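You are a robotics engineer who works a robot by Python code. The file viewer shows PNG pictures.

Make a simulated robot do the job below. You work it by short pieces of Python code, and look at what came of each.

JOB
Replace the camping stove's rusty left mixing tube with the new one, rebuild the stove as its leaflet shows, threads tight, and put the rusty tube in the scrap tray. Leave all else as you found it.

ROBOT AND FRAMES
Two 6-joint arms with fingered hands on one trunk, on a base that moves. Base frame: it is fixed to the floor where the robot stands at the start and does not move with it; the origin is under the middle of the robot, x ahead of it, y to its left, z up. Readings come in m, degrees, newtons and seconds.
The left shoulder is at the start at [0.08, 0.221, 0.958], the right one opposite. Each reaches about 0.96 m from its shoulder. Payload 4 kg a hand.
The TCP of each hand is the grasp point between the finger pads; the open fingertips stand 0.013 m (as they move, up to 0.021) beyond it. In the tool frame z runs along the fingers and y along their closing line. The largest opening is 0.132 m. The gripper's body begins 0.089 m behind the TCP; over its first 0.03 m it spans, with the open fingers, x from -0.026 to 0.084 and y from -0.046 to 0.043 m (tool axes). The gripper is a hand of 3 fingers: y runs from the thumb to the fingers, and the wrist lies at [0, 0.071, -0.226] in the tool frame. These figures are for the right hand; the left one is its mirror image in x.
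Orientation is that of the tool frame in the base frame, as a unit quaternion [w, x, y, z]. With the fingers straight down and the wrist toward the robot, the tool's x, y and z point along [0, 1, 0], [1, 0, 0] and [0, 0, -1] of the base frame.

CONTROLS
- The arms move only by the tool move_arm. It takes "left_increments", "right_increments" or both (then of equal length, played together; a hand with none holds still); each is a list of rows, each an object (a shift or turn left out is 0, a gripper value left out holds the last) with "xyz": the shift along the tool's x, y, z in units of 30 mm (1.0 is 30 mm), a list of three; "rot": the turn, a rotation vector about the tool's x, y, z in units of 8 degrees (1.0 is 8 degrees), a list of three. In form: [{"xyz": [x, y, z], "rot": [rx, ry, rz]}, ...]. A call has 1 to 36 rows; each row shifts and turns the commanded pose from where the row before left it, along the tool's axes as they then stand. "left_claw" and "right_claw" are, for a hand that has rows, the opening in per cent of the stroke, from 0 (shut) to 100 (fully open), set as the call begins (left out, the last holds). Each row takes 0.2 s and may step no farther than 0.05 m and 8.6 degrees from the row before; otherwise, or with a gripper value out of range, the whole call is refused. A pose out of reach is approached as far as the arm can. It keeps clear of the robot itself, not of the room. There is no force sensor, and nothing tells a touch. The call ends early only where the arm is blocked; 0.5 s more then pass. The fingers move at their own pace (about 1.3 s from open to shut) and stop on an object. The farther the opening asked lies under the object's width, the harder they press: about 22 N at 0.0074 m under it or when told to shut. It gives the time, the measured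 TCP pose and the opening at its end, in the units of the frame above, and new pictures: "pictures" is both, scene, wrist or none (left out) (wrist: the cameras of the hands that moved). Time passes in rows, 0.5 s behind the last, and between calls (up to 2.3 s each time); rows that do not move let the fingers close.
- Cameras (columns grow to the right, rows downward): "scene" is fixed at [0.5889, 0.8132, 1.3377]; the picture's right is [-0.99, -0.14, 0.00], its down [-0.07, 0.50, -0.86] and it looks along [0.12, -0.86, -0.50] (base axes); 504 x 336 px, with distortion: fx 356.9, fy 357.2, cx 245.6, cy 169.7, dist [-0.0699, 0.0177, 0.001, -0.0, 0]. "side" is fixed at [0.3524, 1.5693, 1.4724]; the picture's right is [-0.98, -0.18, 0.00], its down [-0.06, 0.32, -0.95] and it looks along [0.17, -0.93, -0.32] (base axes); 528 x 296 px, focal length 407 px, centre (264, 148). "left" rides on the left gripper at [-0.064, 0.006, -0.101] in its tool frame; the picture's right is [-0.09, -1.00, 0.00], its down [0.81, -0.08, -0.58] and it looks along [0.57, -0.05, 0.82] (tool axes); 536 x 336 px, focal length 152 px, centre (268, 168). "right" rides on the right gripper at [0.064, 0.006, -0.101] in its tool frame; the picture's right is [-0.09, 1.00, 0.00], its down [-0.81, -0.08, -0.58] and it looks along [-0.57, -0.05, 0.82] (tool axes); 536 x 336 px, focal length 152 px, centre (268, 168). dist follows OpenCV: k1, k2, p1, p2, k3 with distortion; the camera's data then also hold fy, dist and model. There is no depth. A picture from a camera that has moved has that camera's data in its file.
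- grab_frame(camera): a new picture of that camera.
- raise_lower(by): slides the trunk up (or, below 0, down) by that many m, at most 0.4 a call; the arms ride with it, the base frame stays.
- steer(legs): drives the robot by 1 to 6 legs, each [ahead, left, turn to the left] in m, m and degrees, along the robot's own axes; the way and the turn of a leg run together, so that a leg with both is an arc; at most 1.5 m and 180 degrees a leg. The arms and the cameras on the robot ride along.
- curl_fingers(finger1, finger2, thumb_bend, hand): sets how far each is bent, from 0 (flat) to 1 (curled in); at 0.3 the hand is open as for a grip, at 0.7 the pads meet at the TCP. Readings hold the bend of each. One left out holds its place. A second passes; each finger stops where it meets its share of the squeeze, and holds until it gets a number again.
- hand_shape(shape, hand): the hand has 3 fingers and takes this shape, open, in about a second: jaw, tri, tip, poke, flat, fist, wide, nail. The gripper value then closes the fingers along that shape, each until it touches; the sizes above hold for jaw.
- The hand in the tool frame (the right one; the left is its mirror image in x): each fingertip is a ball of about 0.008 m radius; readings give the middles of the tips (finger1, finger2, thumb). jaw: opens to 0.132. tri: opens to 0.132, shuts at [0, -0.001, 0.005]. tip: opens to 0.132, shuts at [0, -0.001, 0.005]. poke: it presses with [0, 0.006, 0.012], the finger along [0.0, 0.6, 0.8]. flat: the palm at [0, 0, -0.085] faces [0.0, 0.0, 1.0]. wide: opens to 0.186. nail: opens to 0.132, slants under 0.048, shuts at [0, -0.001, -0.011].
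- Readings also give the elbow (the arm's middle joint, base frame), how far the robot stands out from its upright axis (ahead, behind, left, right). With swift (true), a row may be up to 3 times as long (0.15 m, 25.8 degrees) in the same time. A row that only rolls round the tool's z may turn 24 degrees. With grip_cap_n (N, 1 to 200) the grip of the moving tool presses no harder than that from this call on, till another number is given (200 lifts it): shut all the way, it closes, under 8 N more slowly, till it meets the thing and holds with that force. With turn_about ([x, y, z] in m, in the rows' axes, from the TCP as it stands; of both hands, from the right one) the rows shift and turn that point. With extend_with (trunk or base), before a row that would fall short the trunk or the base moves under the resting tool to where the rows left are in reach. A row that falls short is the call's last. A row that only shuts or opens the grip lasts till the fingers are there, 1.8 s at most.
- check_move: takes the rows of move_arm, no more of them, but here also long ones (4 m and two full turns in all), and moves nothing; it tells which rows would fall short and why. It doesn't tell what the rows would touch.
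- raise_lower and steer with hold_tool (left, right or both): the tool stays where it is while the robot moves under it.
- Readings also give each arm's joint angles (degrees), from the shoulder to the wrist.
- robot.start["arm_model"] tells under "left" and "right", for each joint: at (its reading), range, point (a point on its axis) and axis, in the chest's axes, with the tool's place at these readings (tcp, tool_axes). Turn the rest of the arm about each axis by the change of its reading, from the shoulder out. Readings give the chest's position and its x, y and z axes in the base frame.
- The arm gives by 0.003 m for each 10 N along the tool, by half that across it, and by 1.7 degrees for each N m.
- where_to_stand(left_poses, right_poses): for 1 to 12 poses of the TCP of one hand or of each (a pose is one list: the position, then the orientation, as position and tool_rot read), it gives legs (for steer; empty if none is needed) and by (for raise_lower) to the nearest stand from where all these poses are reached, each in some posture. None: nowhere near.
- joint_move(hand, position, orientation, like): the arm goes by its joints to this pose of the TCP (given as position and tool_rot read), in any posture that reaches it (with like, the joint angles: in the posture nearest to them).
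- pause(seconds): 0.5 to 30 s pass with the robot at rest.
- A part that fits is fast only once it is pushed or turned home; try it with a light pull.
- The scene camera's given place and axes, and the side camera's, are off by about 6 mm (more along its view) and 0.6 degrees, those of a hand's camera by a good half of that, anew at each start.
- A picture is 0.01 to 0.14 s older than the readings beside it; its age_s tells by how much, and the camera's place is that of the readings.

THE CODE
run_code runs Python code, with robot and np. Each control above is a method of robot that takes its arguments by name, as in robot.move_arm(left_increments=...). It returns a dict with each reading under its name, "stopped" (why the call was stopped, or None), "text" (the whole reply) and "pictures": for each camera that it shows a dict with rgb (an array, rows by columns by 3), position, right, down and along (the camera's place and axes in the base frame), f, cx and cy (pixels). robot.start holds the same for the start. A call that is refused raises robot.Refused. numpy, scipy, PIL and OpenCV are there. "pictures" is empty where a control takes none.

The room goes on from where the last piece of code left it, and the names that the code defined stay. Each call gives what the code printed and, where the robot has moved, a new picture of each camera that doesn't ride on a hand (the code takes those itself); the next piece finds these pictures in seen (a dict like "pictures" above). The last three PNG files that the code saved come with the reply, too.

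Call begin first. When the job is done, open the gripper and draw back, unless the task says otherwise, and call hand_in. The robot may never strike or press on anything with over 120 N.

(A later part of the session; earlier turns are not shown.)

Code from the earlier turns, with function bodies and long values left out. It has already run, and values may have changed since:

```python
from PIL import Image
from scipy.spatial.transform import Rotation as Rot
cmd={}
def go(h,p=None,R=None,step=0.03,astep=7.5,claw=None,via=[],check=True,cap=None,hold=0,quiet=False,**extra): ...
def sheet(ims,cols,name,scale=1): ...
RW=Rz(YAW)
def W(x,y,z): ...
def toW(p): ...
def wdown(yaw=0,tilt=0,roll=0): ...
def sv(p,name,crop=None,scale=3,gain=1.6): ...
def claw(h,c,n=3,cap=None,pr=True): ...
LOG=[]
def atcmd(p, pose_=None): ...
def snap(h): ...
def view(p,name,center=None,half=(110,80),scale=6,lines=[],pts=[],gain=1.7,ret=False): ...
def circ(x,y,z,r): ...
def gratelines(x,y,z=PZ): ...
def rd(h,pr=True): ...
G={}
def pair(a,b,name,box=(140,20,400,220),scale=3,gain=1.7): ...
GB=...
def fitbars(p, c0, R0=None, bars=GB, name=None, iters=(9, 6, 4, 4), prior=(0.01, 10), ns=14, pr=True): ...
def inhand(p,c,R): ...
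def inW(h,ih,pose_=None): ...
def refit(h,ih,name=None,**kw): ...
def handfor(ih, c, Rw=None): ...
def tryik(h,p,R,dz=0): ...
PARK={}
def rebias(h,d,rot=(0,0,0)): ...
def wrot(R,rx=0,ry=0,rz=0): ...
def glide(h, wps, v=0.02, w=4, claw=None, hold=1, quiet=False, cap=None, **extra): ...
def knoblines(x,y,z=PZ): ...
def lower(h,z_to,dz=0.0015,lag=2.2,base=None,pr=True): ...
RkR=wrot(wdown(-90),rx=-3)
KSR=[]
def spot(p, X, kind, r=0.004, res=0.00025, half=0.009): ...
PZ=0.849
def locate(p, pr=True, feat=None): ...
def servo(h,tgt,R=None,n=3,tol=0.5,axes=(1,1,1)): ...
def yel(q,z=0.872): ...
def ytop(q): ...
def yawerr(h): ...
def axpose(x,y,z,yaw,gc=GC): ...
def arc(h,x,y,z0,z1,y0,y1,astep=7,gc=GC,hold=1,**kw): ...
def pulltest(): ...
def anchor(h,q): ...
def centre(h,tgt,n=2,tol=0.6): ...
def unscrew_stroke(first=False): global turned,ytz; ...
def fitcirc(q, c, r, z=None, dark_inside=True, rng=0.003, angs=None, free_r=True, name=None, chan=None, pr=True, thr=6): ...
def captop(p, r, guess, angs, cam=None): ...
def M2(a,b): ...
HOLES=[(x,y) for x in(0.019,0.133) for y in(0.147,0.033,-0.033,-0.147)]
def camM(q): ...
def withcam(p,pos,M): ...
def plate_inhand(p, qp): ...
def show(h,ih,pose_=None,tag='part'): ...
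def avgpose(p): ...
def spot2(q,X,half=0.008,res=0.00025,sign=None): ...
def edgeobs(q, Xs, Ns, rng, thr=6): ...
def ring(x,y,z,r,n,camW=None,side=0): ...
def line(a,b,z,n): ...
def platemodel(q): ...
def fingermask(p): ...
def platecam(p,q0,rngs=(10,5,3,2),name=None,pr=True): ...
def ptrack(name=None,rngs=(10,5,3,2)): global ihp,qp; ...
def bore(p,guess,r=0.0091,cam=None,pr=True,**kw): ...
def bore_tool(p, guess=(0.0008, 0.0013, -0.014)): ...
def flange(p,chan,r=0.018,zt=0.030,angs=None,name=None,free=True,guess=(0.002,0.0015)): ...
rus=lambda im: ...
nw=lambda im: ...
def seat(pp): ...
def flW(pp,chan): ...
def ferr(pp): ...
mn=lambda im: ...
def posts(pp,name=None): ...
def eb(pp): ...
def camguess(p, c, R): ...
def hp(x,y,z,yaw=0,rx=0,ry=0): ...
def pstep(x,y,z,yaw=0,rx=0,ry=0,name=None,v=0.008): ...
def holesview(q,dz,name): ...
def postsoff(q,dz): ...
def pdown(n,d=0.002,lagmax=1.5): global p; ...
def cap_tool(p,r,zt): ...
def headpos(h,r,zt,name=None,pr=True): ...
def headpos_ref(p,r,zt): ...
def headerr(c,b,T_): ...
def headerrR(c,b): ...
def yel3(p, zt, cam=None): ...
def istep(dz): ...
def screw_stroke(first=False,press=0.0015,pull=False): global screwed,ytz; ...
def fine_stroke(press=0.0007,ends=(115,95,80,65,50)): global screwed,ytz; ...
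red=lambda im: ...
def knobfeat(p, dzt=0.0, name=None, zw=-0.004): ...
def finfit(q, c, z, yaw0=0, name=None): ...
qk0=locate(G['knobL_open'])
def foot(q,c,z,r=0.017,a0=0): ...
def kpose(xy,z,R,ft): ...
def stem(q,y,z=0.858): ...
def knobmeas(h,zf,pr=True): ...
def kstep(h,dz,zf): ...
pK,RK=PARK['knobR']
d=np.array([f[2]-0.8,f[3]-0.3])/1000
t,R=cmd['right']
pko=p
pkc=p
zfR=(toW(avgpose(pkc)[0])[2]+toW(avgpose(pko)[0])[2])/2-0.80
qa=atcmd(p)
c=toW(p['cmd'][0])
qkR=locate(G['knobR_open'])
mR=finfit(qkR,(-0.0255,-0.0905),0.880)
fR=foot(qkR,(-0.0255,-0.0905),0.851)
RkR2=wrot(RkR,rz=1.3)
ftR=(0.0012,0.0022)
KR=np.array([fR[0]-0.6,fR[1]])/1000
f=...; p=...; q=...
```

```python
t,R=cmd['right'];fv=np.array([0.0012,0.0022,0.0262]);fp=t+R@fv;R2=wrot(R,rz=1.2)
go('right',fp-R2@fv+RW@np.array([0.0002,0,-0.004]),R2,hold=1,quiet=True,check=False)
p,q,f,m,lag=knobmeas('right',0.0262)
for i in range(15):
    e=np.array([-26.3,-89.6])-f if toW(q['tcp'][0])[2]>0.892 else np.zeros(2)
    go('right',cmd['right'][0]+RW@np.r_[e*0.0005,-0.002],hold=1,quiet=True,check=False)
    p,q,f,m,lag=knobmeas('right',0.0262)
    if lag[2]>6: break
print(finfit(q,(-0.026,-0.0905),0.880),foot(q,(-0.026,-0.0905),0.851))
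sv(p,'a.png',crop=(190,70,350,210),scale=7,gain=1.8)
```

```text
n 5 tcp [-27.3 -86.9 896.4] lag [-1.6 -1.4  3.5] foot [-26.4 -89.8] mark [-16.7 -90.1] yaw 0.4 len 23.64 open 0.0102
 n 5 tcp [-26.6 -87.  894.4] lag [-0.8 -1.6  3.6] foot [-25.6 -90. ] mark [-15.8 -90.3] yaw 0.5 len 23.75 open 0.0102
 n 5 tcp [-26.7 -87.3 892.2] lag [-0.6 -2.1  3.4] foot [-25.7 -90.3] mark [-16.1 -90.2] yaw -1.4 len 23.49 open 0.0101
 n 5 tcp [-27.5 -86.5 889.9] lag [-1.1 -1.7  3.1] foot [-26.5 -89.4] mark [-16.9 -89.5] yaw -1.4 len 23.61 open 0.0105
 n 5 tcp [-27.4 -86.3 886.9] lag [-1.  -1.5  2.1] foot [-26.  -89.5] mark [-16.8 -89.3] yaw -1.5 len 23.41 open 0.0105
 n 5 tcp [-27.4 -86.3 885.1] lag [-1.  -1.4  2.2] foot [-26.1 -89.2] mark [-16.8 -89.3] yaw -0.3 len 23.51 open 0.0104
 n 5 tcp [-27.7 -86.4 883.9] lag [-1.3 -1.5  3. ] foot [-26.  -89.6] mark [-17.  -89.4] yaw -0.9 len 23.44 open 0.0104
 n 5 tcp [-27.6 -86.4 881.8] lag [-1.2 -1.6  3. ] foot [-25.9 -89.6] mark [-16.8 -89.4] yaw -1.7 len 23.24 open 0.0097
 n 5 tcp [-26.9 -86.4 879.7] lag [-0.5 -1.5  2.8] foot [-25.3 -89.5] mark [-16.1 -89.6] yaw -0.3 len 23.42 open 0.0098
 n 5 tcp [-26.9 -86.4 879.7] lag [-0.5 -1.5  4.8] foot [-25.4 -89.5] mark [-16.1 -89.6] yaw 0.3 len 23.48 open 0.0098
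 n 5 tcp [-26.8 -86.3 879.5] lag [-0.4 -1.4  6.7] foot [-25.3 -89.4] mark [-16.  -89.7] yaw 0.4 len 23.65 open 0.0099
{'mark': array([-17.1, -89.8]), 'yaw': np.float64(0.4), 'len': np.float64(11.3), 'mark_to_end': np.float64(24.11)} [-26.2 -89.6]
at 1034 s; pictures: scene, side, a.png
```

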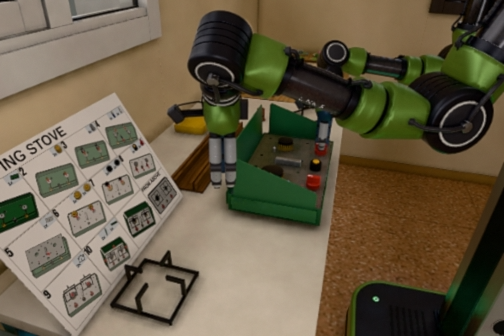

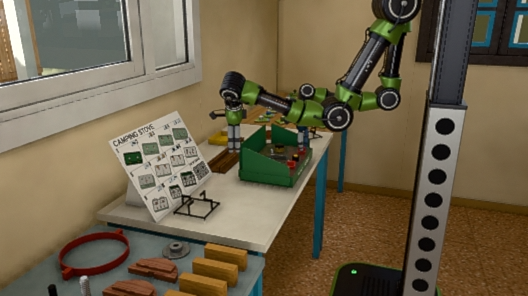

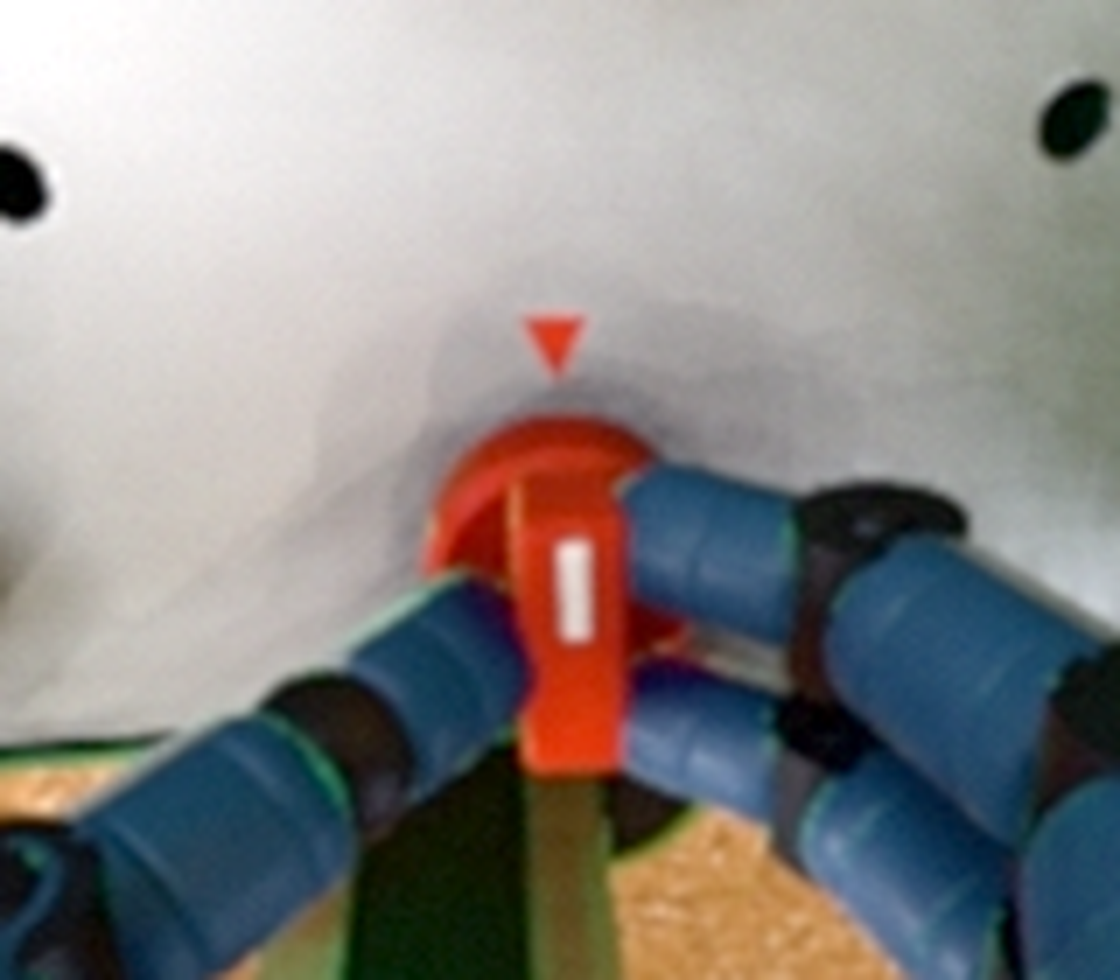

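```python
for dz in(-0.002,0.004,0.0025,0.0015,-0.0045,0.002): p,q,lag=kstep('right',dz,0.0262)
claw('right',24,3,pr=False)
p=snap('right');q=locate(p);print(finfit(q,(-0.026,-0.0905),0.880),foot(q,(-0.026,-0.0905),0.851));G['knobR_back']=p
sheet([finfit(qkR,fR/1000,0.880,name=1),finfit(q,KR,0.880,0,name=1)],2,'a.png',2)
glide('right',[(cmd['right'][0]+[0,0,0.04],None),(W(-0.01,-0.11,1.0),wdown(-100)),(W(0.04,-0.36,1.0),wdown(-125))],v=0.025,w=5)
print(PARK['grateL'],PARK['grateR'])
for k in('grateL','grateR'):
    c=PARK[k];print(k,[type(x) for x in c],[getattr(x,'shape',None) for x in c])
for k in('grateL0','grateL1','grateR0'):
    c=G[k]['cmd'];print(k,(toW(c[0])*1000).round(1),np.degrees(Rot.from_matrix(RW.T@c[1]@wdown(0).T@RW).as_rotvec()).round(1),G[k].get('tips'))
print(GB,HOLES)
```

```text
n 5 tcp [-26.8 -86.2 879.3] lag [-0.5 -1.3  8.5] foot [-25.4 -89.4] mark [-16.1 -89.7] yaw 0.2 len 23.67 open 0.0105
    at seated heights: mark [-17.1 -89.8] foot [-26.1 -89.5]
 n 5 tcp [-26.7 -86.3 879.4] lag [-0.4 -1.5  4.6] foot [-25.3 -89.7] mark [-16.1 -89.8] yaw 0.5 len 23.5 open 0.0105
    at seated heights: mark [-17.1 -89.9] foot [-26.1 -89.8]
 n 5 tcp [-26.8 -86.4 879.5] lag [-0.5 -1.5  2.2] foot [-25.4 -89.5] mark [-16.  -89.8] yaw 0.5 len 23.65 open 0.0105
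    at seated heights: mark [-17.  -89.9] foot [-26.2 -89.6]
 n 5 tcp [-26.8 -86.3 879.6] lag [-0.5 -1.4  0.8] foot [-25.3 -89.6] mark [-16.  -89.7] yaw 0.1 len 23.51 open 0.0104
    at seated heights: mark [-17.1 -89.8] foot [-26.2 -89.7]
 n 5 tcp [-26.8 -86.1 879.5] lag [-0.5 -1.3  5.2] foot [-25.4 -89.4] mark [-16.1 -89.7] yaw 0.5 len 23.42 open 0.0105
    at seated heights: mark [-17.1 -89.8] foot [-26.2 -89.4]
 n 5 tcp [-26.9 -86.1 879.5] lag [-0.5 -1.2  3.2] foot [-25.4 -89.5] mark [-16.2 -89.6] yaw 0.3 len 23.54 open 0.0106
    at seated heights: mark [-17.2 -89.7] foot [-26.2 -89.6]
  loc n 5 tcp [-28.1 -86.  877.3] shift [-0.41  0.54  0.13 -0.13 -0.    0.23] res 0.25
{'mark': array([-17.5, -89.7]), 'yaw': np.float64(-0.9), 'len': np.float64(11.35), 'mark_to_end': np.float64(23.62)} [-26.3 -89.6]
right at [ 0.5207 -0.4076  1.0007] err mm [-0.8 -2.5  0.7] rot err [ 0.4  0.1 -0.1] open 0.0335 t 1042.7
(array([0.2118, 0.4501, 0.8068]), array([[ 0.9999,  0.0098,  0.0042],
       [-0.0098,  0.9999,  0.0041],
       [-0.0042, -0.0041,  1.    ]])) (array([ 0.0411, -0.4913,  0.8076]), array([[ 0.7709,  0.6369, -0.0056],
       [-0.637 ,  0.7709, -0.0022],
       [ 0.0029,  0.0053,  1.    ]]))
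grateL [<class 'numpy.ndarray'>, <class 'numpy.ndarray'>] [(3,), (3, 3)]
grateR [<class 'numpy.ndarray'>, <class 'numpy.ndarray'>] [(3,), (3, 3)]
grateL0 [ 34.5  91.  890. ] [-0.  0. 90.] [[-0.0122  0.0084  0.0048]
 [ 0.0123  0.0082  0.0048]
 [ 0.0009 -0.0099  0.0031]]
grateL1 [ 34.5  91.  902. ] [-0.  0. 90.] [[-0.0122  0.0084  0.0048]
 [ 0.0123  0.0082  0.0048]
 [ 0.0009 -0.0099  0.0031]]
grateR0 [ 37.5 -90.  890.5] [ -3.1  -3.1 -90. ] [[ 0.0125  0.0083  0.0054]
 [-0.0117  0.0075  0.0052]
 [-0.0001 -0.0091  0.0032]]
[((-0.0563, -0.0563, 0.003), (0.0563, -0.0563, 0.003)), ((-0.0563, -0.0563, 0.003), (-0.0563, 0.0563, 0.003)), ((-0.028, 0, 0.0385), (-0.054, 0, 0.0385)), ((0, -0.028, 0.0385), (0, -0.054, 0.0385)), ((-0.0563, 0.0563, 0.003), (0.0563, 0.0563, 0.003)), ((0.0563, -0.0563, 0.003), (0.0563, 0.0563, 0.003)), ((0.028, 0, 0.0385), (0.054, 0, 0.0385)), ((0, 0.028, 0.0385), (0, 0.054, 0.0385))] [(0.019, 0.147), (0.019, 0.033), (0.019, -0.033), (0.019, -0.147), (0.133, 0.147), (0.133, 0.033), (0.133, -0.033), (0.133, -0.147)]
at 1043 s; pictures: scene, side, a.png
```

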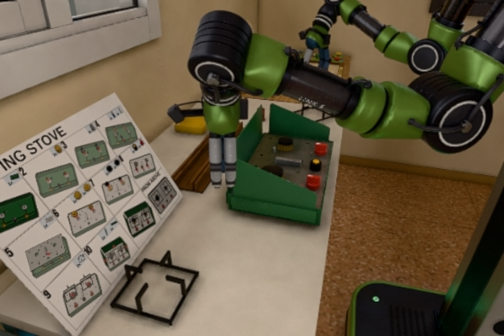

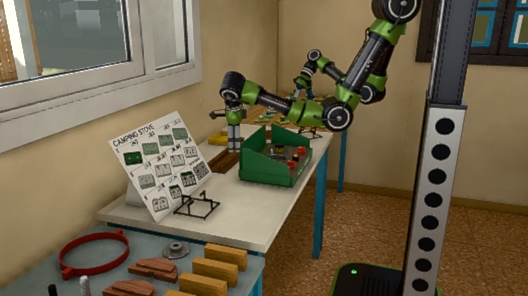

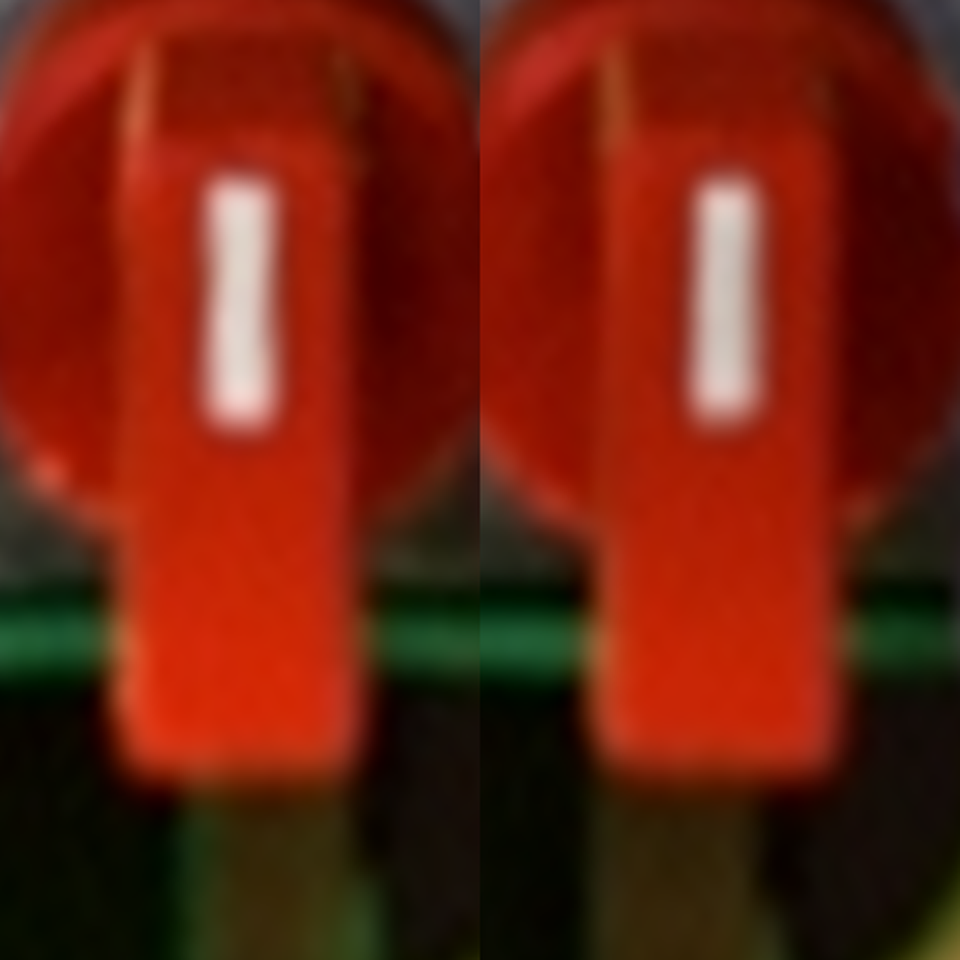

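```python
cG,RG=PARK['grateL']
LL=[(i,c,p) for i,(h,c,m,p) in enumerate(LOG[:60]) if h=='left']
for i,c,p in LL[:24]: print(i,(toW(c[0])*1000).round(1),np.degrees(Rot.from_matrix(RW.T@c[1]@wdown(90).T@RW).as_rotvec()).round(1),None if 'tips' not in p else (p['tips'][:,1]*1000).round(1))
Rg=wrot(wdown(90),rx=4)
tg=W(*(cG+RG@np.array([-0.039,0,0.0415])))
print(tryik('left',tg,Rg),tryik('left',tg+[0,0,0.19],Rg))
sv(G['grateL0'],'a.png',gain=2)
```

```text
0 [ 80.2 360.7 833. ] [-0.  0. 50.] None
1 [ 80.2 360.7 831. ] [-0.  0. 50.] None
2 [ 80.2 360.7 829. ] [-0.  0. 50.] None
3 [ 80.2 360.7 827. ] [-0.  0. 50.] None
4 [ 80.2 360.7 825. ] [-0.  0. 50.] None
5 [ 80.2 360.7 823. ] [-0.  0. 50.] None
6 [ 80.2 360.7 821. ] [-0.  0. 50.] None
7 [ 80.2 360.7 819. ] [-0.  0. 50.] None
8 [ 80.2 360.7 817. ] [-0.  0. 50.] None
9 [ 80.2 360.7 815. ] [-0.  0. 50.] None
10 [ 80.2 360.7 813. ] [-0.  0. 50.] None
11 [ 80.2 360.7 811. ] [-0.  0. 50.] None
12 [ 80.2 360.7 809. ] [-0.  0. 50.] None
13 [ 80.2 360.7 807.5] [-0.  0. 50.] None
14 [ 80.2 360.7 806. ] [-0.  0. 50.] None
15 [ 80.2 360.7 809. ] [-0.  0. 50.] None
16 [ 80.2 360.7 812. ] [-0.  0. 50.] None
17 [ 80.2 360.7 815. ] [-0.  0. 50.] None
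18 [ 35.  90. 915.] [ 0. -0. -0.] [ 19.7  19.1 -20. ]
19 [ 35.  90. 915.] [ 0. -0. -0.] [ 19.7  19.1 -20. ]
20 [ 35.  90. 915.] [ 0. -0. -0.] [ 19.7  19.1 -20. ]
21 [ 35.  90. 915.] [ 0. -0. -0.] [ 19.7  19.1 -20. ]
22 [ 35.   90.5 900. ] [ 0. -0. -0.] [ 19.7  19.1 -20. ]
23 [ 35.   90.5 891. ] [ 0. -0. -0.] [ 19.7  19.1 -20. ]
([28.0, 51.0, 0.0, 12.0, 31.0, -81.0, 51.0], 0.048) ([28.0, 38.0, 0.0, 68.0, 36.0, -115.0, 78.0], 0.094)
at 1043 s; pictures: a.png
```

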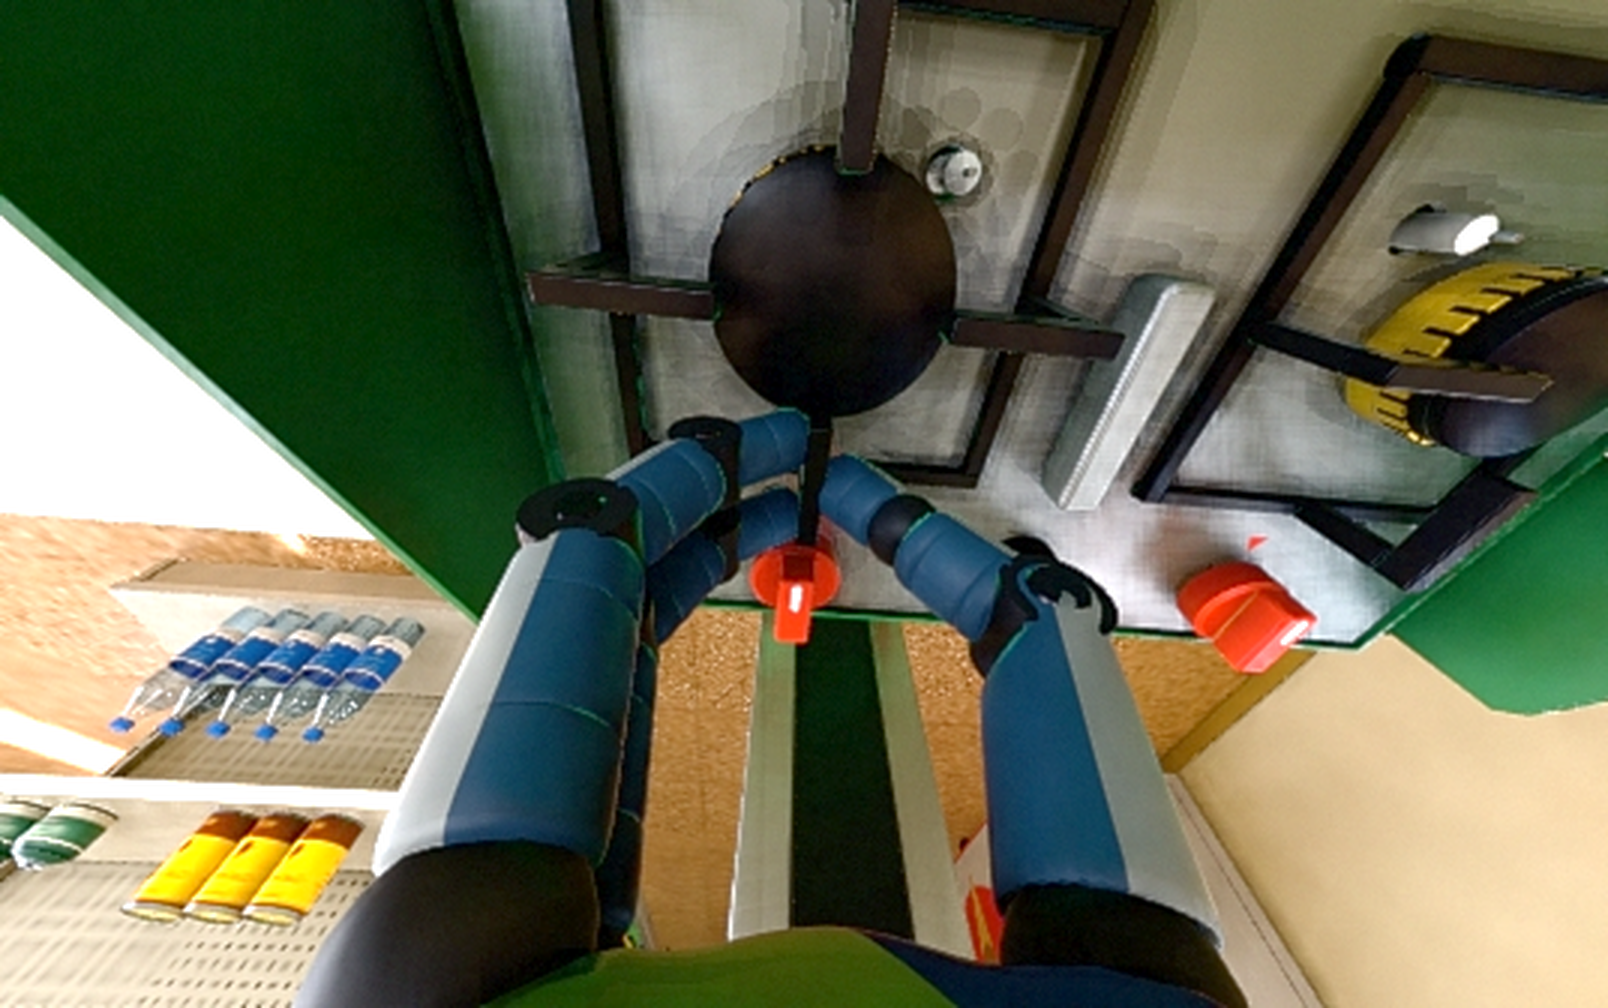

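```python
for i,(h,c,m,p) in enumerate(LOG[18:75],18):
    s=1 if h=='left' else -1
    eul=Rot.from_matrix(RW.T@c[1]@wdown(s*90).T@RW).as_euler('xyz',degrees=True).round(1)
    print(i,h,(toW(c[0])*1000).round(1),eul,None if 'tips' not in p else (p['tips'][:,1]*1000).round(1))
for ry in(0,-4,-8,-12):
    R_=wrot(wdown(90),rx=4,ry=ry);print('L front arm ry',ry,tryik('left',tg,R_),tryik('left',tg,R_,-0.04))
# other arms: hand yaw 180 (the left arm of the grate, seen from +y... ) 
for yaw,off in((180,(0,-0.039)),(0,(0,0.039))):
    R_=wrot(wdown(90),rx=4,rz=yaw-90);t_=W(*(cG+np.array([off[0],off[1],0.0415])));print('yaw',yaw,tryik('left',t_,R_))
```

```text
18 left [ 35.  90. 915.] [ 0.  0. -0.] [ 19.7  19.1 -20. ]
19 left [ 35.  90. 915.] [ 0.  0. -0.] [ 19.7  19.1 -20. ]
20 left [ 35.  90. 915.] [ 0.  0. -0.] [ 19.7  19.1 -20. ]
21 left [ 35.  90. 915.] [ 0.  0. -0.] [ 19.7  19.1 -20. ]
22 left [ 35.   90.5 900. ] [ 0.  0. -0.] [ 19.7  19.1 -20. ]
23 left [ 35.   90.5 891. ] [ 0.  0. -0.] [ 19.7  19.1 -20. ]
24 left [ 34.5  91.  890. ] [ 0.  0. -0.] [ 8.4  8.2 -9.9]
25 left [ 34.5  91.  893. ] [ 0.  0. -0.] [ 8.4  8.2 -9.9]
26 left [ 34.5  91.  897. ] [ 0.  0. -0.] [ 8.4  8.2 -9.9]
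27 left [ 34.5  91.  902. ] [ 0.  0. -0.] [ 8.4  8.2 -9.9]
28 left [ 34.5  91.  912. ] [ 0.  0. -0.] [ 8.4  8.3 -9.9]
29 left [ 34.5  91.  925. ] [ 0.  0. -0.] [ 8.4  8.3 -9.9]
30 left [ 34.5  91.  925. ] [ 0.  0. -0.] [ 8.4  8.3 -9.9]
31 left [167.3 449.6 874.8] [ 4.  -7.  -0.7] [ 8.4  7.2 -9.9]
32 left [167.9 449.9 856.5] [  4.7 -11.1   0.6] [ 8.4  7.2 -9.9]
33 left [167.9 449.9 853.5] [  4.7 -11.1   0.6] [ 8.4  7.2 -9.9]
34 left [167.9 449.9 850.5] [  4.7 -11.1   0.6] [ 8.4  7.2 -9.9]
35 left [167.9 449.9 847.5] [  4.7 -11.1   0.6] [ 7.7  7.2 -9.9]
36 left [167.9 449.9 844.5] [  4.7 -11.1   0.6] [ 7.7  7.2 -9.9]
37 left [167.9 449.9 886.5] [  4.7 -11.1   0.6] [ 17.4  18.2 -18.9]
38 right [ 35. -90. 915.] [ 0.  0. -0.] [ 17.8  18.1 -19.3]
39 right [ 37.5 -90.  890.5] [-4.  0.  0.] [ 17.8  18.1 -19.6]
40 right [ 37.5 -90.  890.5] [-4.  0.  0.] [ 8.3  7.5 -9.1]
41 right [ 37.5 -90.  896. ] [-4.  0.  0.] [ 8.3  7.5 -9.1]
42 right [ 37.5 -90.  902. ] [-4.  0.  0.] [ 8.3  7.5 -9.1]
43 right [ 37.5 -90.  910. ] [-4.  0.  0.] [ 8.3  7.5 -9.1]
44 right [ 37.5 -90.  925. ] [-4.  0.  0.] [ 8.3  7.5 -9.1]
45 right [  37.5  -90.  1030. ] [-4.  0.  0.] [  7.    7.5 -10.1]
46 right [  11.3 -465.   873.7] [ -4.   -7.6 -40.8] [ 7.   7.5 -9.7]
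47 right [  10.1 -464.7  854.2] [ -3.2 -10.5 -40.9] [  7.    7.5 -10.4]
48 right [  10.1 -464.7  851.4] [ -3.2 -10.5 -40.9] [  7.    7.5 -10.5]
49 right [  10.1 -464.7  848.6] [ -3.2 -10.5 -40.9] [  7.    7.5 -10.1]
50 right [  10.1 -464.7  845.8] [ -3.2 -10.5 -40.9] [  7.    7.5 -10.1]
51 right [  10.1 -464.7  885.8] [ -3.2 -10.5 -40.9] [ 18.5  17.9 -18.8]
52 left [ 20.  90. 940.] [ 0.  0. -0.] [ 74.2  74.5 -74.5]
53 left [ 20.  -0. 940.] [ 0.  0. -0.] [ 74.2  74.5 -74.5]
54 left [ 20. -80. 940.] [ 0.  0. -0.] [ 74.2  74.5 -74.5]
55 left [-26.2  90.  895. ] [3. 0. 0.] [ 24.2  23.6 -24.7]
56 left [-26.2  90.  875. ] [3. 0. 0.] [ 24.2  23.6 -24.7]
57 left [-25.   90.  873.5] [3. 0. 0.] [ 24.2  23.6 -24.7]
58 left [-25.   90.  873.5] [3. 0. 0.] [ 14.7  12.9 -17.2]
59 left [-25.  90. 877.] [3. 0. 0.] [ 14.7  14.4 -17.2]
60 left [-25.  90. 880.] [3. 0. 0.] [ 14.7  12.5 -17.2]
61 left [-25.  90. 883.] [3. 0. 0.] [ 14.7  12.5 -17.2]
62 left [-25.  90. 887.] [3. 0. 0.] [ 14.7  12.5 -17.2]
63 left [-25.  90. 891.] [3. 0. 0.] [ 14.7  12.5 -17.2]
64 left [-25.  90. 896.] [3. 0. 0.] [ 14.7  12.5 -17.2]
65 left [-25.  90. 910.] [3. 0. 0.] [ 14.7  12.5 -17.2]
66 left [-25.  90. 930.] [3. 0. 0.] [ 14.   12.5 -17.2]
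67 left [170.  270.  833.5] [ 3.  0. 12.] [ 14.   12.5 -17.2]
68 left [170. 270. 832.] [ 3.  0. 12.] [ 14.   12.5 -17.2]
69 left [170.  270.  830.5] [ 3.  0. 12.] [ 14.   12.5 -17.2]
70 left [170. 270. 829.] [ 3.  0. 12.] [ 14.   12.5 -17.2]
71 left [170.  270.  827.5] [ 3.  0. 12.] [ 14.   12.5 -17.2]
72 left [170. 270. 826.] [ 3.  0. 12.] [ 14.   12.5 -17.2]
73 left [170.  270.  824.5] [ 3.  0. 12.] [ 14.   12.5 -17.2]
74 left [170. 270. 823.] [ 3.  0. 12.] [ 14.   12.5 -17.2]
L front arm ry 0 ([28.0, 51.0, 0.0, 12.0, 31.0, -81.0, 51.0], 0.048) ([28.0, 45.0, 0.0, 31.0, 31.0, -94.0, 59.0], 0.0)
L front arm ry -4 ([29.0, 49.0, 0.0, 15.0, 33.0, -82.0, 50.0], 0.0) ([29.0, 40.0, 0.0, 40.0, 33.0, -95.0, 58.0], 0.0)
L front arm ry -8 ([29.0, 40.0, 0.0, 32.0, 35.0, -87.0, 51.0], 0.0) ([29.0, 36.0, 0.0, 47.0, 35.0, -95.0, 57.0], 0.0)
L front arm ry -12 ([30.0, 36.0, 0.0, 40.0, 36.0, -87.0, 50.0], 0.0) ([30.0, 33.0, 0.0, 52.0, 36.0, -94.0, 55.0], 0.0)
yaw 180 ([20.0, 32.0, 0.0, 47.0, 17.0, -46.0, 152.0], 0.0)
yaw 0 ([23.0, 52.0, 0.0, 12.0, -14.0, -81.0, -19.0], 0.333)
at 1043 s; pictures: none, as the robot has not moved
```

```python
def seq(idx,c0,R0):
    ih=None
    for i in idx:
        h,c,m,pp=LOG[i]
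        if ih is None: cc,RR_=c0,R0
        else: cc,RR_=inW(h,ih,c)
        cc,RR_=fitbars(atcmd(pp),cc,RR_,pr=False);ih=inhand(pp,cc,RR_)
        Rh=RW.T@c[1]@wdown(90 if h=='left' else -90).T@RW
        print(i,h,(cc*1000).round(1),'world rot',Rot.from_matrix(RR_).as_euler('xyz',degrees=True).round(1),'rel hand',Rot.from_matrix(Rh.T@RR_).as_euler('xyz',degrees=True).round(1),'ih',(ih[0]*1000).round(1))
seq(range(24,37),(0.076,0.09,0.849),np.eye(3))
seq(range(40,51),(0.076,-0.09,0.849),np.eye(3))
print([k for k in LOG[40][3].keys()])
```

```text
24 left [ 76.5  90.4 849.3] world rot [-0.1  0.5 -0.4] rel hand [-0.1  0.5 -0.4] ih [-42.   -0.6  40.7]
25 left [ 76.   90.5 852.1] world rot [-0.3  1.6 -0.3] rel hand [-0.3  1.6 -0.3] ih [-41.5  -0.5  40.9]
26 left [ 74.5  89.3 853.9] world rot [-2.1  3.5 -0.3] rel hand [-2.1  3.5 -0.3] ih [-40.   -1.7  43.1]
27 left [ 74.1  88.8 858.9] world rot [-3.   4.2 -0.7] rel hand [-3.   4.2 -0.7] ih [-39.6  -2.2  43.1]
28 left [ 72.   88.9 867.2] world rot [-3.9  6.9  0.4] rel hand [-3.9  6.9  0.4] ih [-37.5  -2.1  44.8]
29 left [ 72.   88.9 880.2] world rot [-3.9  7.2  0.3] rel hand [-3.9  7.2  0.3] ih [-37.5  -2.1  44.8]
30 left [ 72.   88.8 880.3] world rot [-3.9  7.1  0.3] rel hand [-3.9  7.1  0.3] ih [-37.5  -2.2  44.7]
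31 left [206.3 448.1 830.5] world rot [-0.8  6.  -1.5] rel hand [-5.  13.  -1.7] ih [-33.3  -4.4  48.6]
32 left [209.8 450.  814.6] world rot [ 0.   2.3 -0. ] rel hand [-5.  13.3 -1.8] ih [-33.   -4.5  48.9]
33 left [209.7 449.9 811.6] world rot [-0.   2.4 -0. ] rel hand [-5.  13.4 -1.8] ih [-32.9  -4.5  48.9]
34 left [209.9 449.8 808.8] world rot [-0.1  2.  -0.1] rel hand [-5.1 13.  -1.8] ih [-33.2  -4.6  48.7]
35 left [210.8 449.6 806.9] world rot [ 0.   0.4 -0.3] rel hand [-5.  11.4 -1.9] ih [-34.3  -4.8  47.9]
36 left [211.  449.4 804.3] world rot [-0.1  0.2 -0.5] rel hand [-5.2 11.2 -2.1] ih [-34.6  -4.9  47.5]
40 right [ 77.  -90.2 851.6] world rot [ 0.4 -0.4  0.8] rel hand [ 4.4 -0.5  0.8] ih [39.5 -2.5 38.8]
41 right [ 75.3 -90.6 855.3] world rot [0.3 2.4 0.3] rel hand [4.3 2.3 0.4] ih [37.8 -2.3 40.6]
42 right [ 74.1 -89.2 860.3] world rot [1.5 4.1 1. ] rel hand [5.5 4.  1.3] ih [36.6 -3.8 41.6]
43 right [ 72.7 -90.4 867. ] world rot [ 1.   6.1 -0.2] rel hand [5.1 6.1 0.3] ih [35.2 -2.6 42.9]
44 right [ 72.8 -90.2 882.2] world rot [ 0.9  6.  -0. ] rel hand [5.  6.  0.4] ih [35.3 -2.8 42.7]
45 right [ 70.1 -90.1 986.4] world rot [0.1 9.6 0.8] rel hand [4.2 9.5 1.5] ih [32.6 -2.9 43.5]
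46 right [  39.2 -489.4  831.6] world rot [ -0.8   4.4 -40.1] rel hand [ 3.4 12.   1.6] ih [31.1 -3.1 46.6]
47 right [  39.9 -490.   813.7] world rot [ -0.1   1.7 -40. ] rel hand [ 3.4 12.2  1.6] ih [31.  -3.  46.8]
48 right [  39.9 -489.9  810.9] world rot [ -0.1   1.7 -40. ] rel hand [ 3.4 12.1  1.5] ih [31.  -3.1 46.9]
49 right [  40.2 -490.   808.4] world rot [  0.2   1.2 -40. ] rel hand [ 3.7 11.7  1.6] ih [31.3 -3.3 46.7]
50 right [  41.1 -490.4  806.9] world rot [  0.2  -0.4 -39.6] rel hand [ 3.7 10.   1.9] ih [32.4 -3.5 45.6]
['position', 'right', 'down', 'along', 'f', 'cx', 'cy', 'age_s', 'rgb', 'cam', 'id', 'cmd', 'read', 'tips']
at 1043 s; pictures: none, as the robot has not moved
```

```python
for dzc in(0,-0.03):
  print('chest',dzc)
  for nm,pos,ry,rz in[('pick',(0.173,0.45,0.848),-5 if dzc==0 else -1,0),('up',(0.16,0.45,1.03),-12,0),('up yaw20',(0.16,0.45,1.03),-12,20),('mid',(0.09,0.28,1.03),-15,10),('over',(0.03,0.09,1.03),-17,0),('over13',(0.03,0.09,1.03),-13,0),('set',(0.035,0.09,0.89),-17,0),('set20',(0.035,0.09,0.89),-21,0)]:
    print(' ',nm,tryik('left',W(*pos),wrot(wdown(90),rx=4,ry=ry,rz=rz),dzc))
  for nm,pos,ry,rz in[('pickR',(0.011,-0.466,0.849),0,-40),('up',(0.011,-0.466,1.03),-8,-40),('mid',(0.02,-0.28,1.03),-10,-25),('over',(0.03,-0.09,1.03),-12,0),('set',(0.035,-0.09,0.89),-12,0)]:
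    print(' ',nm,tryik('right',W(*pos),wrot(wdown(-90),rx=-4,ry=ry,rz=rz),dzc))
print(robot.start['arm_model']['left']['range'])
```

```text
chest 0
  pick ([29.0, 45.0, 0.0, 23.0, 33.0, -84.0, 51.0], 0.0)
  up ([31.0, 31.0, 0.0, 79.0, 40.0, -115.0, 71.0], 0.0)
  up yaw20 ([30.0, 27.0, 0.0, 85.0, 39.0, -104.0, 88.0], 0.0)
  mid ([15.0, 8.0, 0.0, 112.0, 39.0, -105.0, 95.0], 0.0)
  over ([-12.0, -2.0, 0.0, 123.0, 32.0, -96.0, 107.0], 0.0)
  over13 ([-12.0, 1.0, 0.0, 121.0, 33.0, -100.0, 110.0], 0.0)
  set ([-12.0, -6.0, 0.0, 104.0, 33.0, -76.0, 94.0], 0.0)
  set20 ([-13.0, -8.0, 0.0, 105.0, 33.0, -72.0, 92.0], 0.0)
  pickR ([40.0, 9.0, 0.0, 81.0, 36.0, -90.0, 90.0], 0.0)
  up ([40.0, 9.0, 0.0, 112.0, 38.0, -108.0, 104.0], 0.0)
  mid ([15.0, -1.0, 0.0, 124.0, 35.0, -103.0, 111.0], 0.0)
  over ([-13.0, 1.0, 0.0, 121.0, 33.0, -100.0, 112.0], 0.0)
  set ([-13.0, -3.0, 0.0, 102.0, 33.0, -80.0, 99.0], 0.0)
chest -0.03
  pick ([28.0, 45.0, 0.0, 29.0, 32.0, -92.0, 57.0], 0.0)
  up ([31.0, 30.0, 0.0, 84.0, 42.0, -115.0, 75.0], 0.064)
  up yaw20 ([30.0, 29.0, 0.0, 88.0, 39.0, -107.0, 91.0], 0.0)
  mid ([15.0, 10.0, 0.0, 115.0, 40.0, -109.0, 99.0], 0.0)
  over ([-12.0, 1.0, 0.0, 126.0, 32.0, -101.0, 110.0], 0.0)
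  over13 ([-12.0, 3.0, 0.0, 124.0, 34.0, -104.0, 113.0], 0.0)
  set ([-12.0, -6.0, 0.0, 108.0, 32.0, -80.0, 97.0], 0.0)
  set20 ([-13.0, -8.0, 0.0, 110.0, 32.0, -76.0, 95.0], 0.0)
  pickR ([40.0, 9.0, 0.0, 86.0, 36.0, -94.0, 93.0], 0.0)
  up ([40.0, 11.0, 0.0, 115.0, 39.0, -112.0, 107.0], 0.0)
  mid ([15.0, 1.0, 0.0, 127.0, 36.0, -108.0, 114.0], 0.0)
  over ([-13.0, 4.0, 0.0, 124.0, 33.0, -104.0, 115.0], 0.0)
  set ([-13.0, -3.0, 0.0, 106.0, 33.0, -84.0, 101.0], 0.0)
[[-107.0, 107.0], [-66.0, 124.0], [0.0, 0.0], [2.0, 147.0], [-164.0, 164.0], [-115.0, 115.0], [-172.0, 172.0]]
at 1043 s; pictures: none, as the robot has not moved
```

```python
Rg=wrot(wdown(90),rx=4,ry=-6)
glide('left',[(W(0.15,0.42,0.97),wrot(wdown(90),rx=4,ry=-6,rz=10)),(tg+[0,0,0.035],Rg)],v=0.02,w=4,claw=16)
p=rd('left');cG,RG=fitbars(atcmd(p),cG,RG,name='a.png');sv(p,'b.png')
```

```text
left at [0.7667 0.3788 0.8857] err mm [-2.4  0.6  2.3] rot err [0.1 0.1 0.1] open 0.0202 t 1045.9
 cmd [173.  450.7 883.4] err [-2.3  0.4  2.6] rot [0.13 0.06 0.05] open 0.0202 chest z 1.4777 t 1045.9
fit pos [213.7 448.9 805.5] rot [-0.09 -0.36 -0.91] n 69 inl 64 sd [0.1 0.1 0.2 0.2 0.2 0.1]
a.png crop 129 0 scale 4
at 1046 s; pictures: scene, side, a.png, b.png
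```

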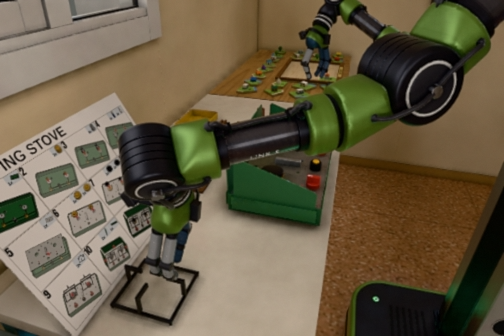

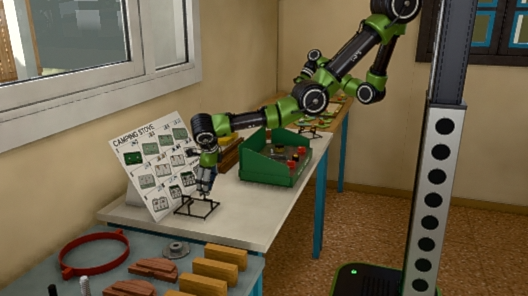

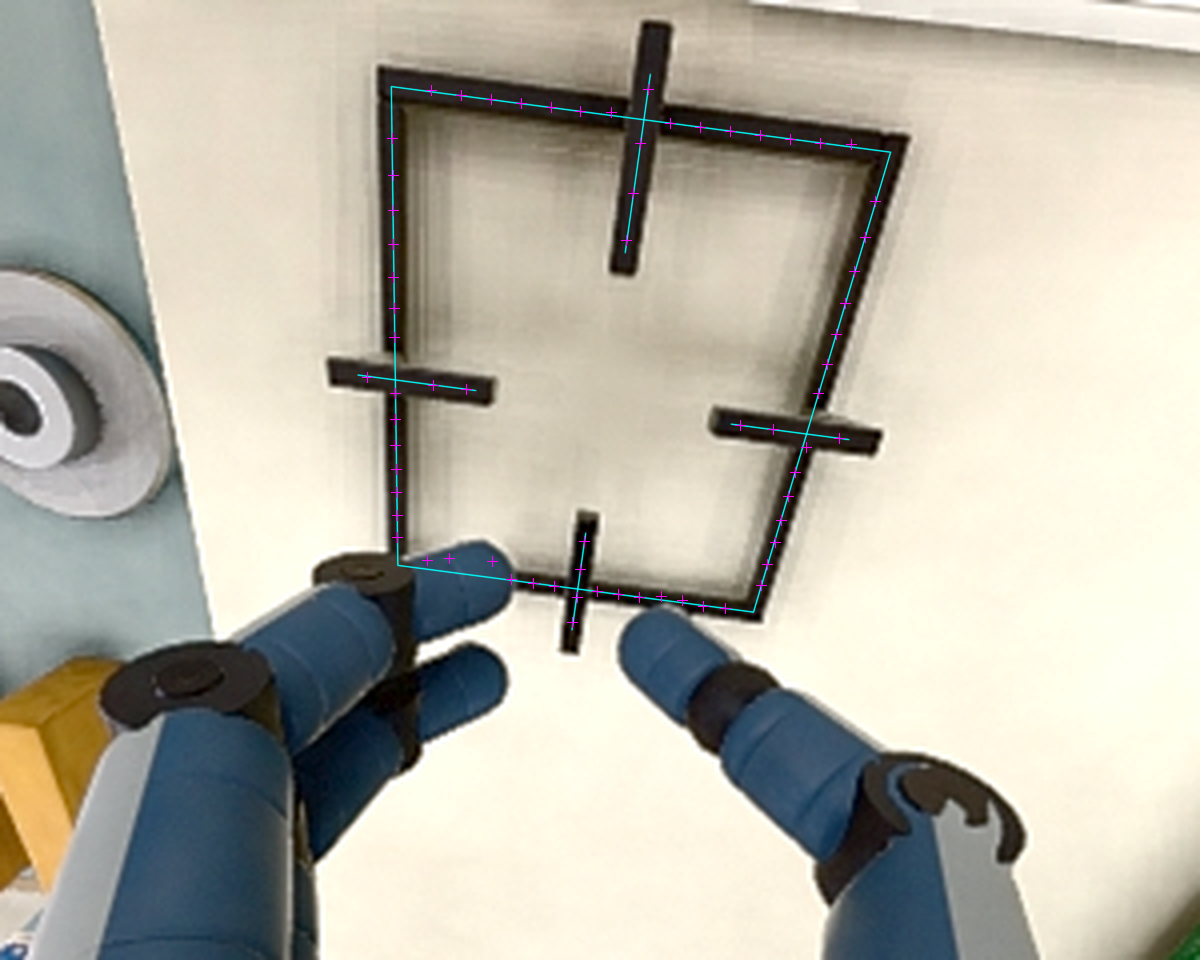

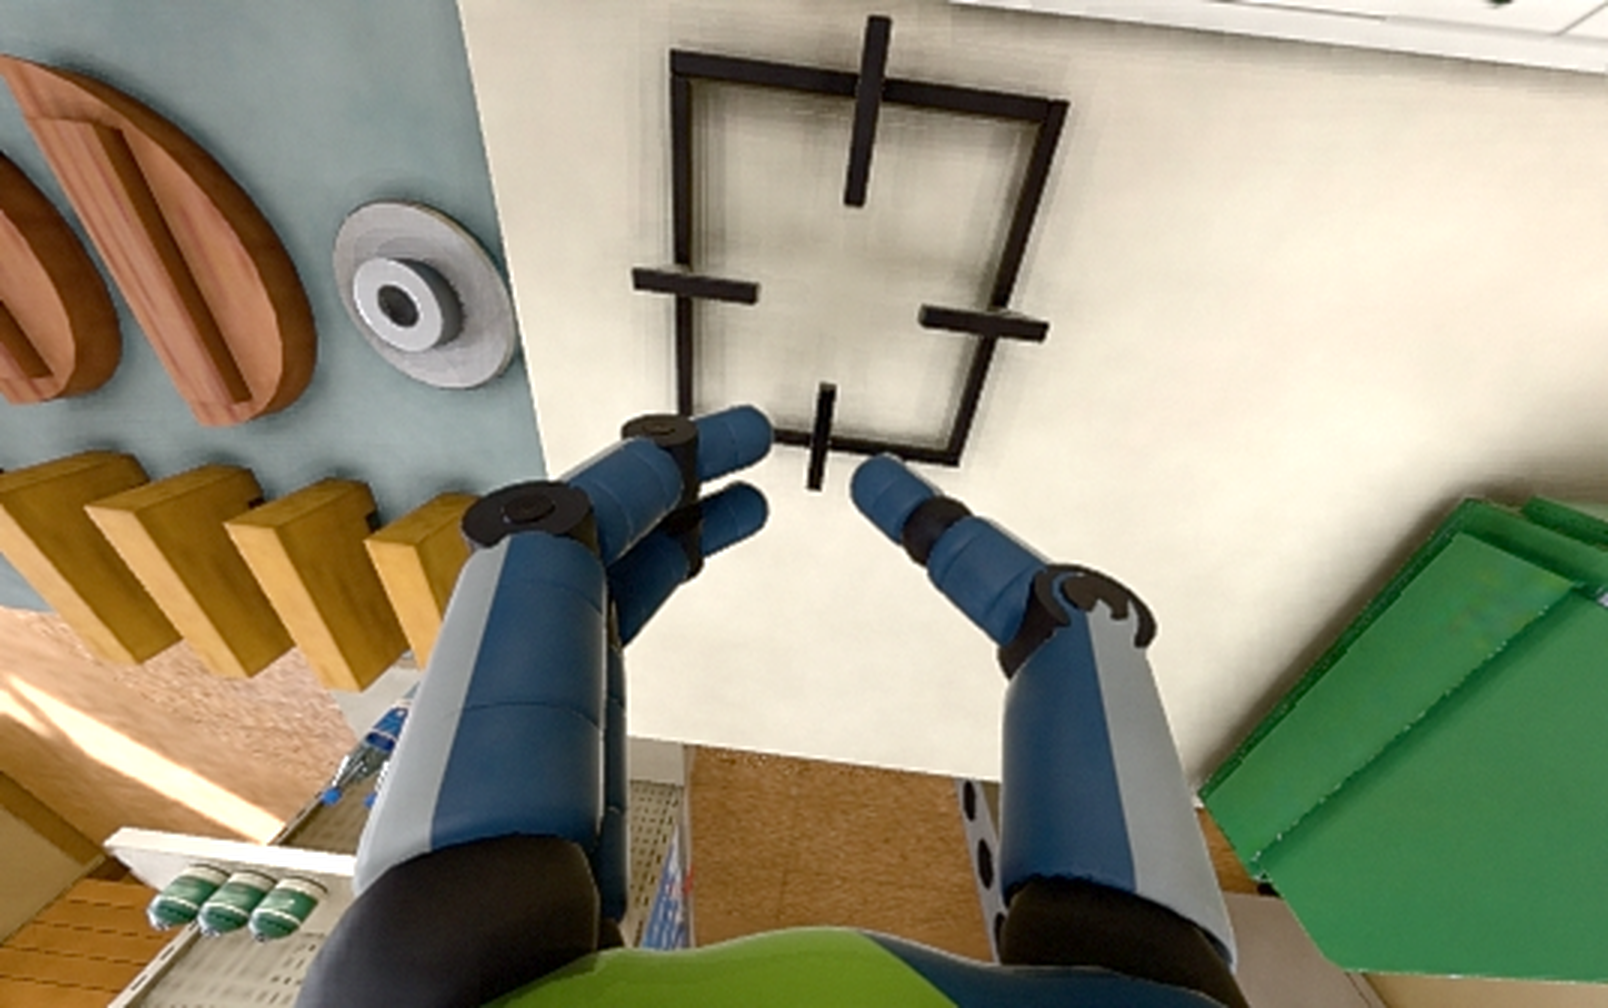

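```python
def gtarget(c,R,s): return W(*(c+R@np.array([-0.041,0.0008*s,0.0405])))
Rg=wrot(wdown(90),rx=4,ry=-6,rz=-0.9)
go('left',gtarget(cG,RG,-1)+[0,0,0.012],Rg,step=0.01,hold=1,quiet=True,check=False)
p=rd('left');cG,RG=fitbars(atcmd(p),cG,RG)
go('left',gtarget(cG,RG,-1),Rg,step=0.006,hold=1,quiet=True,check=False)
p=rd('left');cG,RG=fitbars(atcmd(p),cG,RG)
go('left',gtarget(cG,RG,-1),Rg,hold=1,quiet=True,check=False)
claw('left',0,3)
p=rd('left');cG,RG=fitbars(atcmd(p),cG,RG);ihg=inhand(p,cG,RG);print((ihg[0]*1000).round(1))
for dz in(0.006,0.008,0.016):
    go('left',cmd['left'][0]+[0,0,dz],step=0.003,hold=1,quiet=True,check=False)
    ihg,p=refit('left',ihg,name='a.png');print((ihg[0]*1000).round(1))
```

```text
cmd [172.4 448.8 857.7] err [-1.   0.7  2.3] rot [ 0.25 -0.1  -0.01] open 0.0202 chest z 1.4777 t 1047.1
fit pos [212.3 449.7 805.4] rot [-0.3  -0.31 -0.92] n 68 inl 59 sd [0.1 0.1 0.2 0.1 0.2 0.1]
 cmd [171.1 449.7 845.7] err [-0.2 -0.6  2.7] rot [ 0.24 -0.08  0.08] open 0.0202 chest z 1.4777 t 1048.9
fit pos [212.6 450.2 805. ] rot [-0.23 -0.32 -0.93] n 58 inl 50 sd [0.1 0.1 0.2 0.1 0.2 0.1]
left claw 0 open 0.0035 tips [[-11.8, 8.6, 4.6], [12.3, 9.0, 5.4], [0.0, -8.3, 2.4]] bend [0.7, 0.7, 0.73] t 1051.1
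 cmd [171.4 450.2 845.3] err [-1.4 -0.3  2.3] rot [0.24 0.   0.1 ] open 0.0035 chest z 1.4777 t 1051.1
fit pos [212.  450.5 806. ] rot [-0.33  0.14 -1.  ] n 55 inl 47 sd [0.1 0.1 0.2 0.1 0.2 0.1]
[-36.3  -2.1  43.3]
 cmd [171.4 450.2 851.3] err [-0.5 -0.1  1.8] rot [0.3  0.04 0.14] open 0.0035 chest z 1.478 t 1052.2
fit pos [210.1 450.8 809.8] rot [-0.39  3.26 -0.44] n 61 inl 54 sd [0.1 0.1 0.2 0.2 0.1 0.1]
a.png crop 126 0 scale 4
[-34.2  -2.   45.4]
 cmd [171.4 450.2 859.3] err [-1.6 -1.1  2.2] rot [0.26 0.14 0.11] open 0.0035 chest z 1.478 t 1053.3
fit pos [208.7 450.3 816.3] rot [-1.97  5.55  0.19] n 63 inl 57 sd [0.1 0.1 0.2 0.2 0.1 0.1]
a.png crop 126 0 scale 4
[-32.6  -2.7  46.6]
 cmd [171.4 450.2 875.3] err [-2.8 -0.6  1.8] rot [0.25 0.18 0.23] open 0.0035 chest z 1.478 t 1054.9
fit pos [208.6 450.2 832.3] rot [-1.97  5.75  0.1 ] n 63 inl 57 sd [0.1 0.1 0.2 0.2 0.1 0.1]
a.png crop 126 0 scale 4
[-32.5  -2.7  46.6]
at 1055 s; pictures: scene, side, a.png
```

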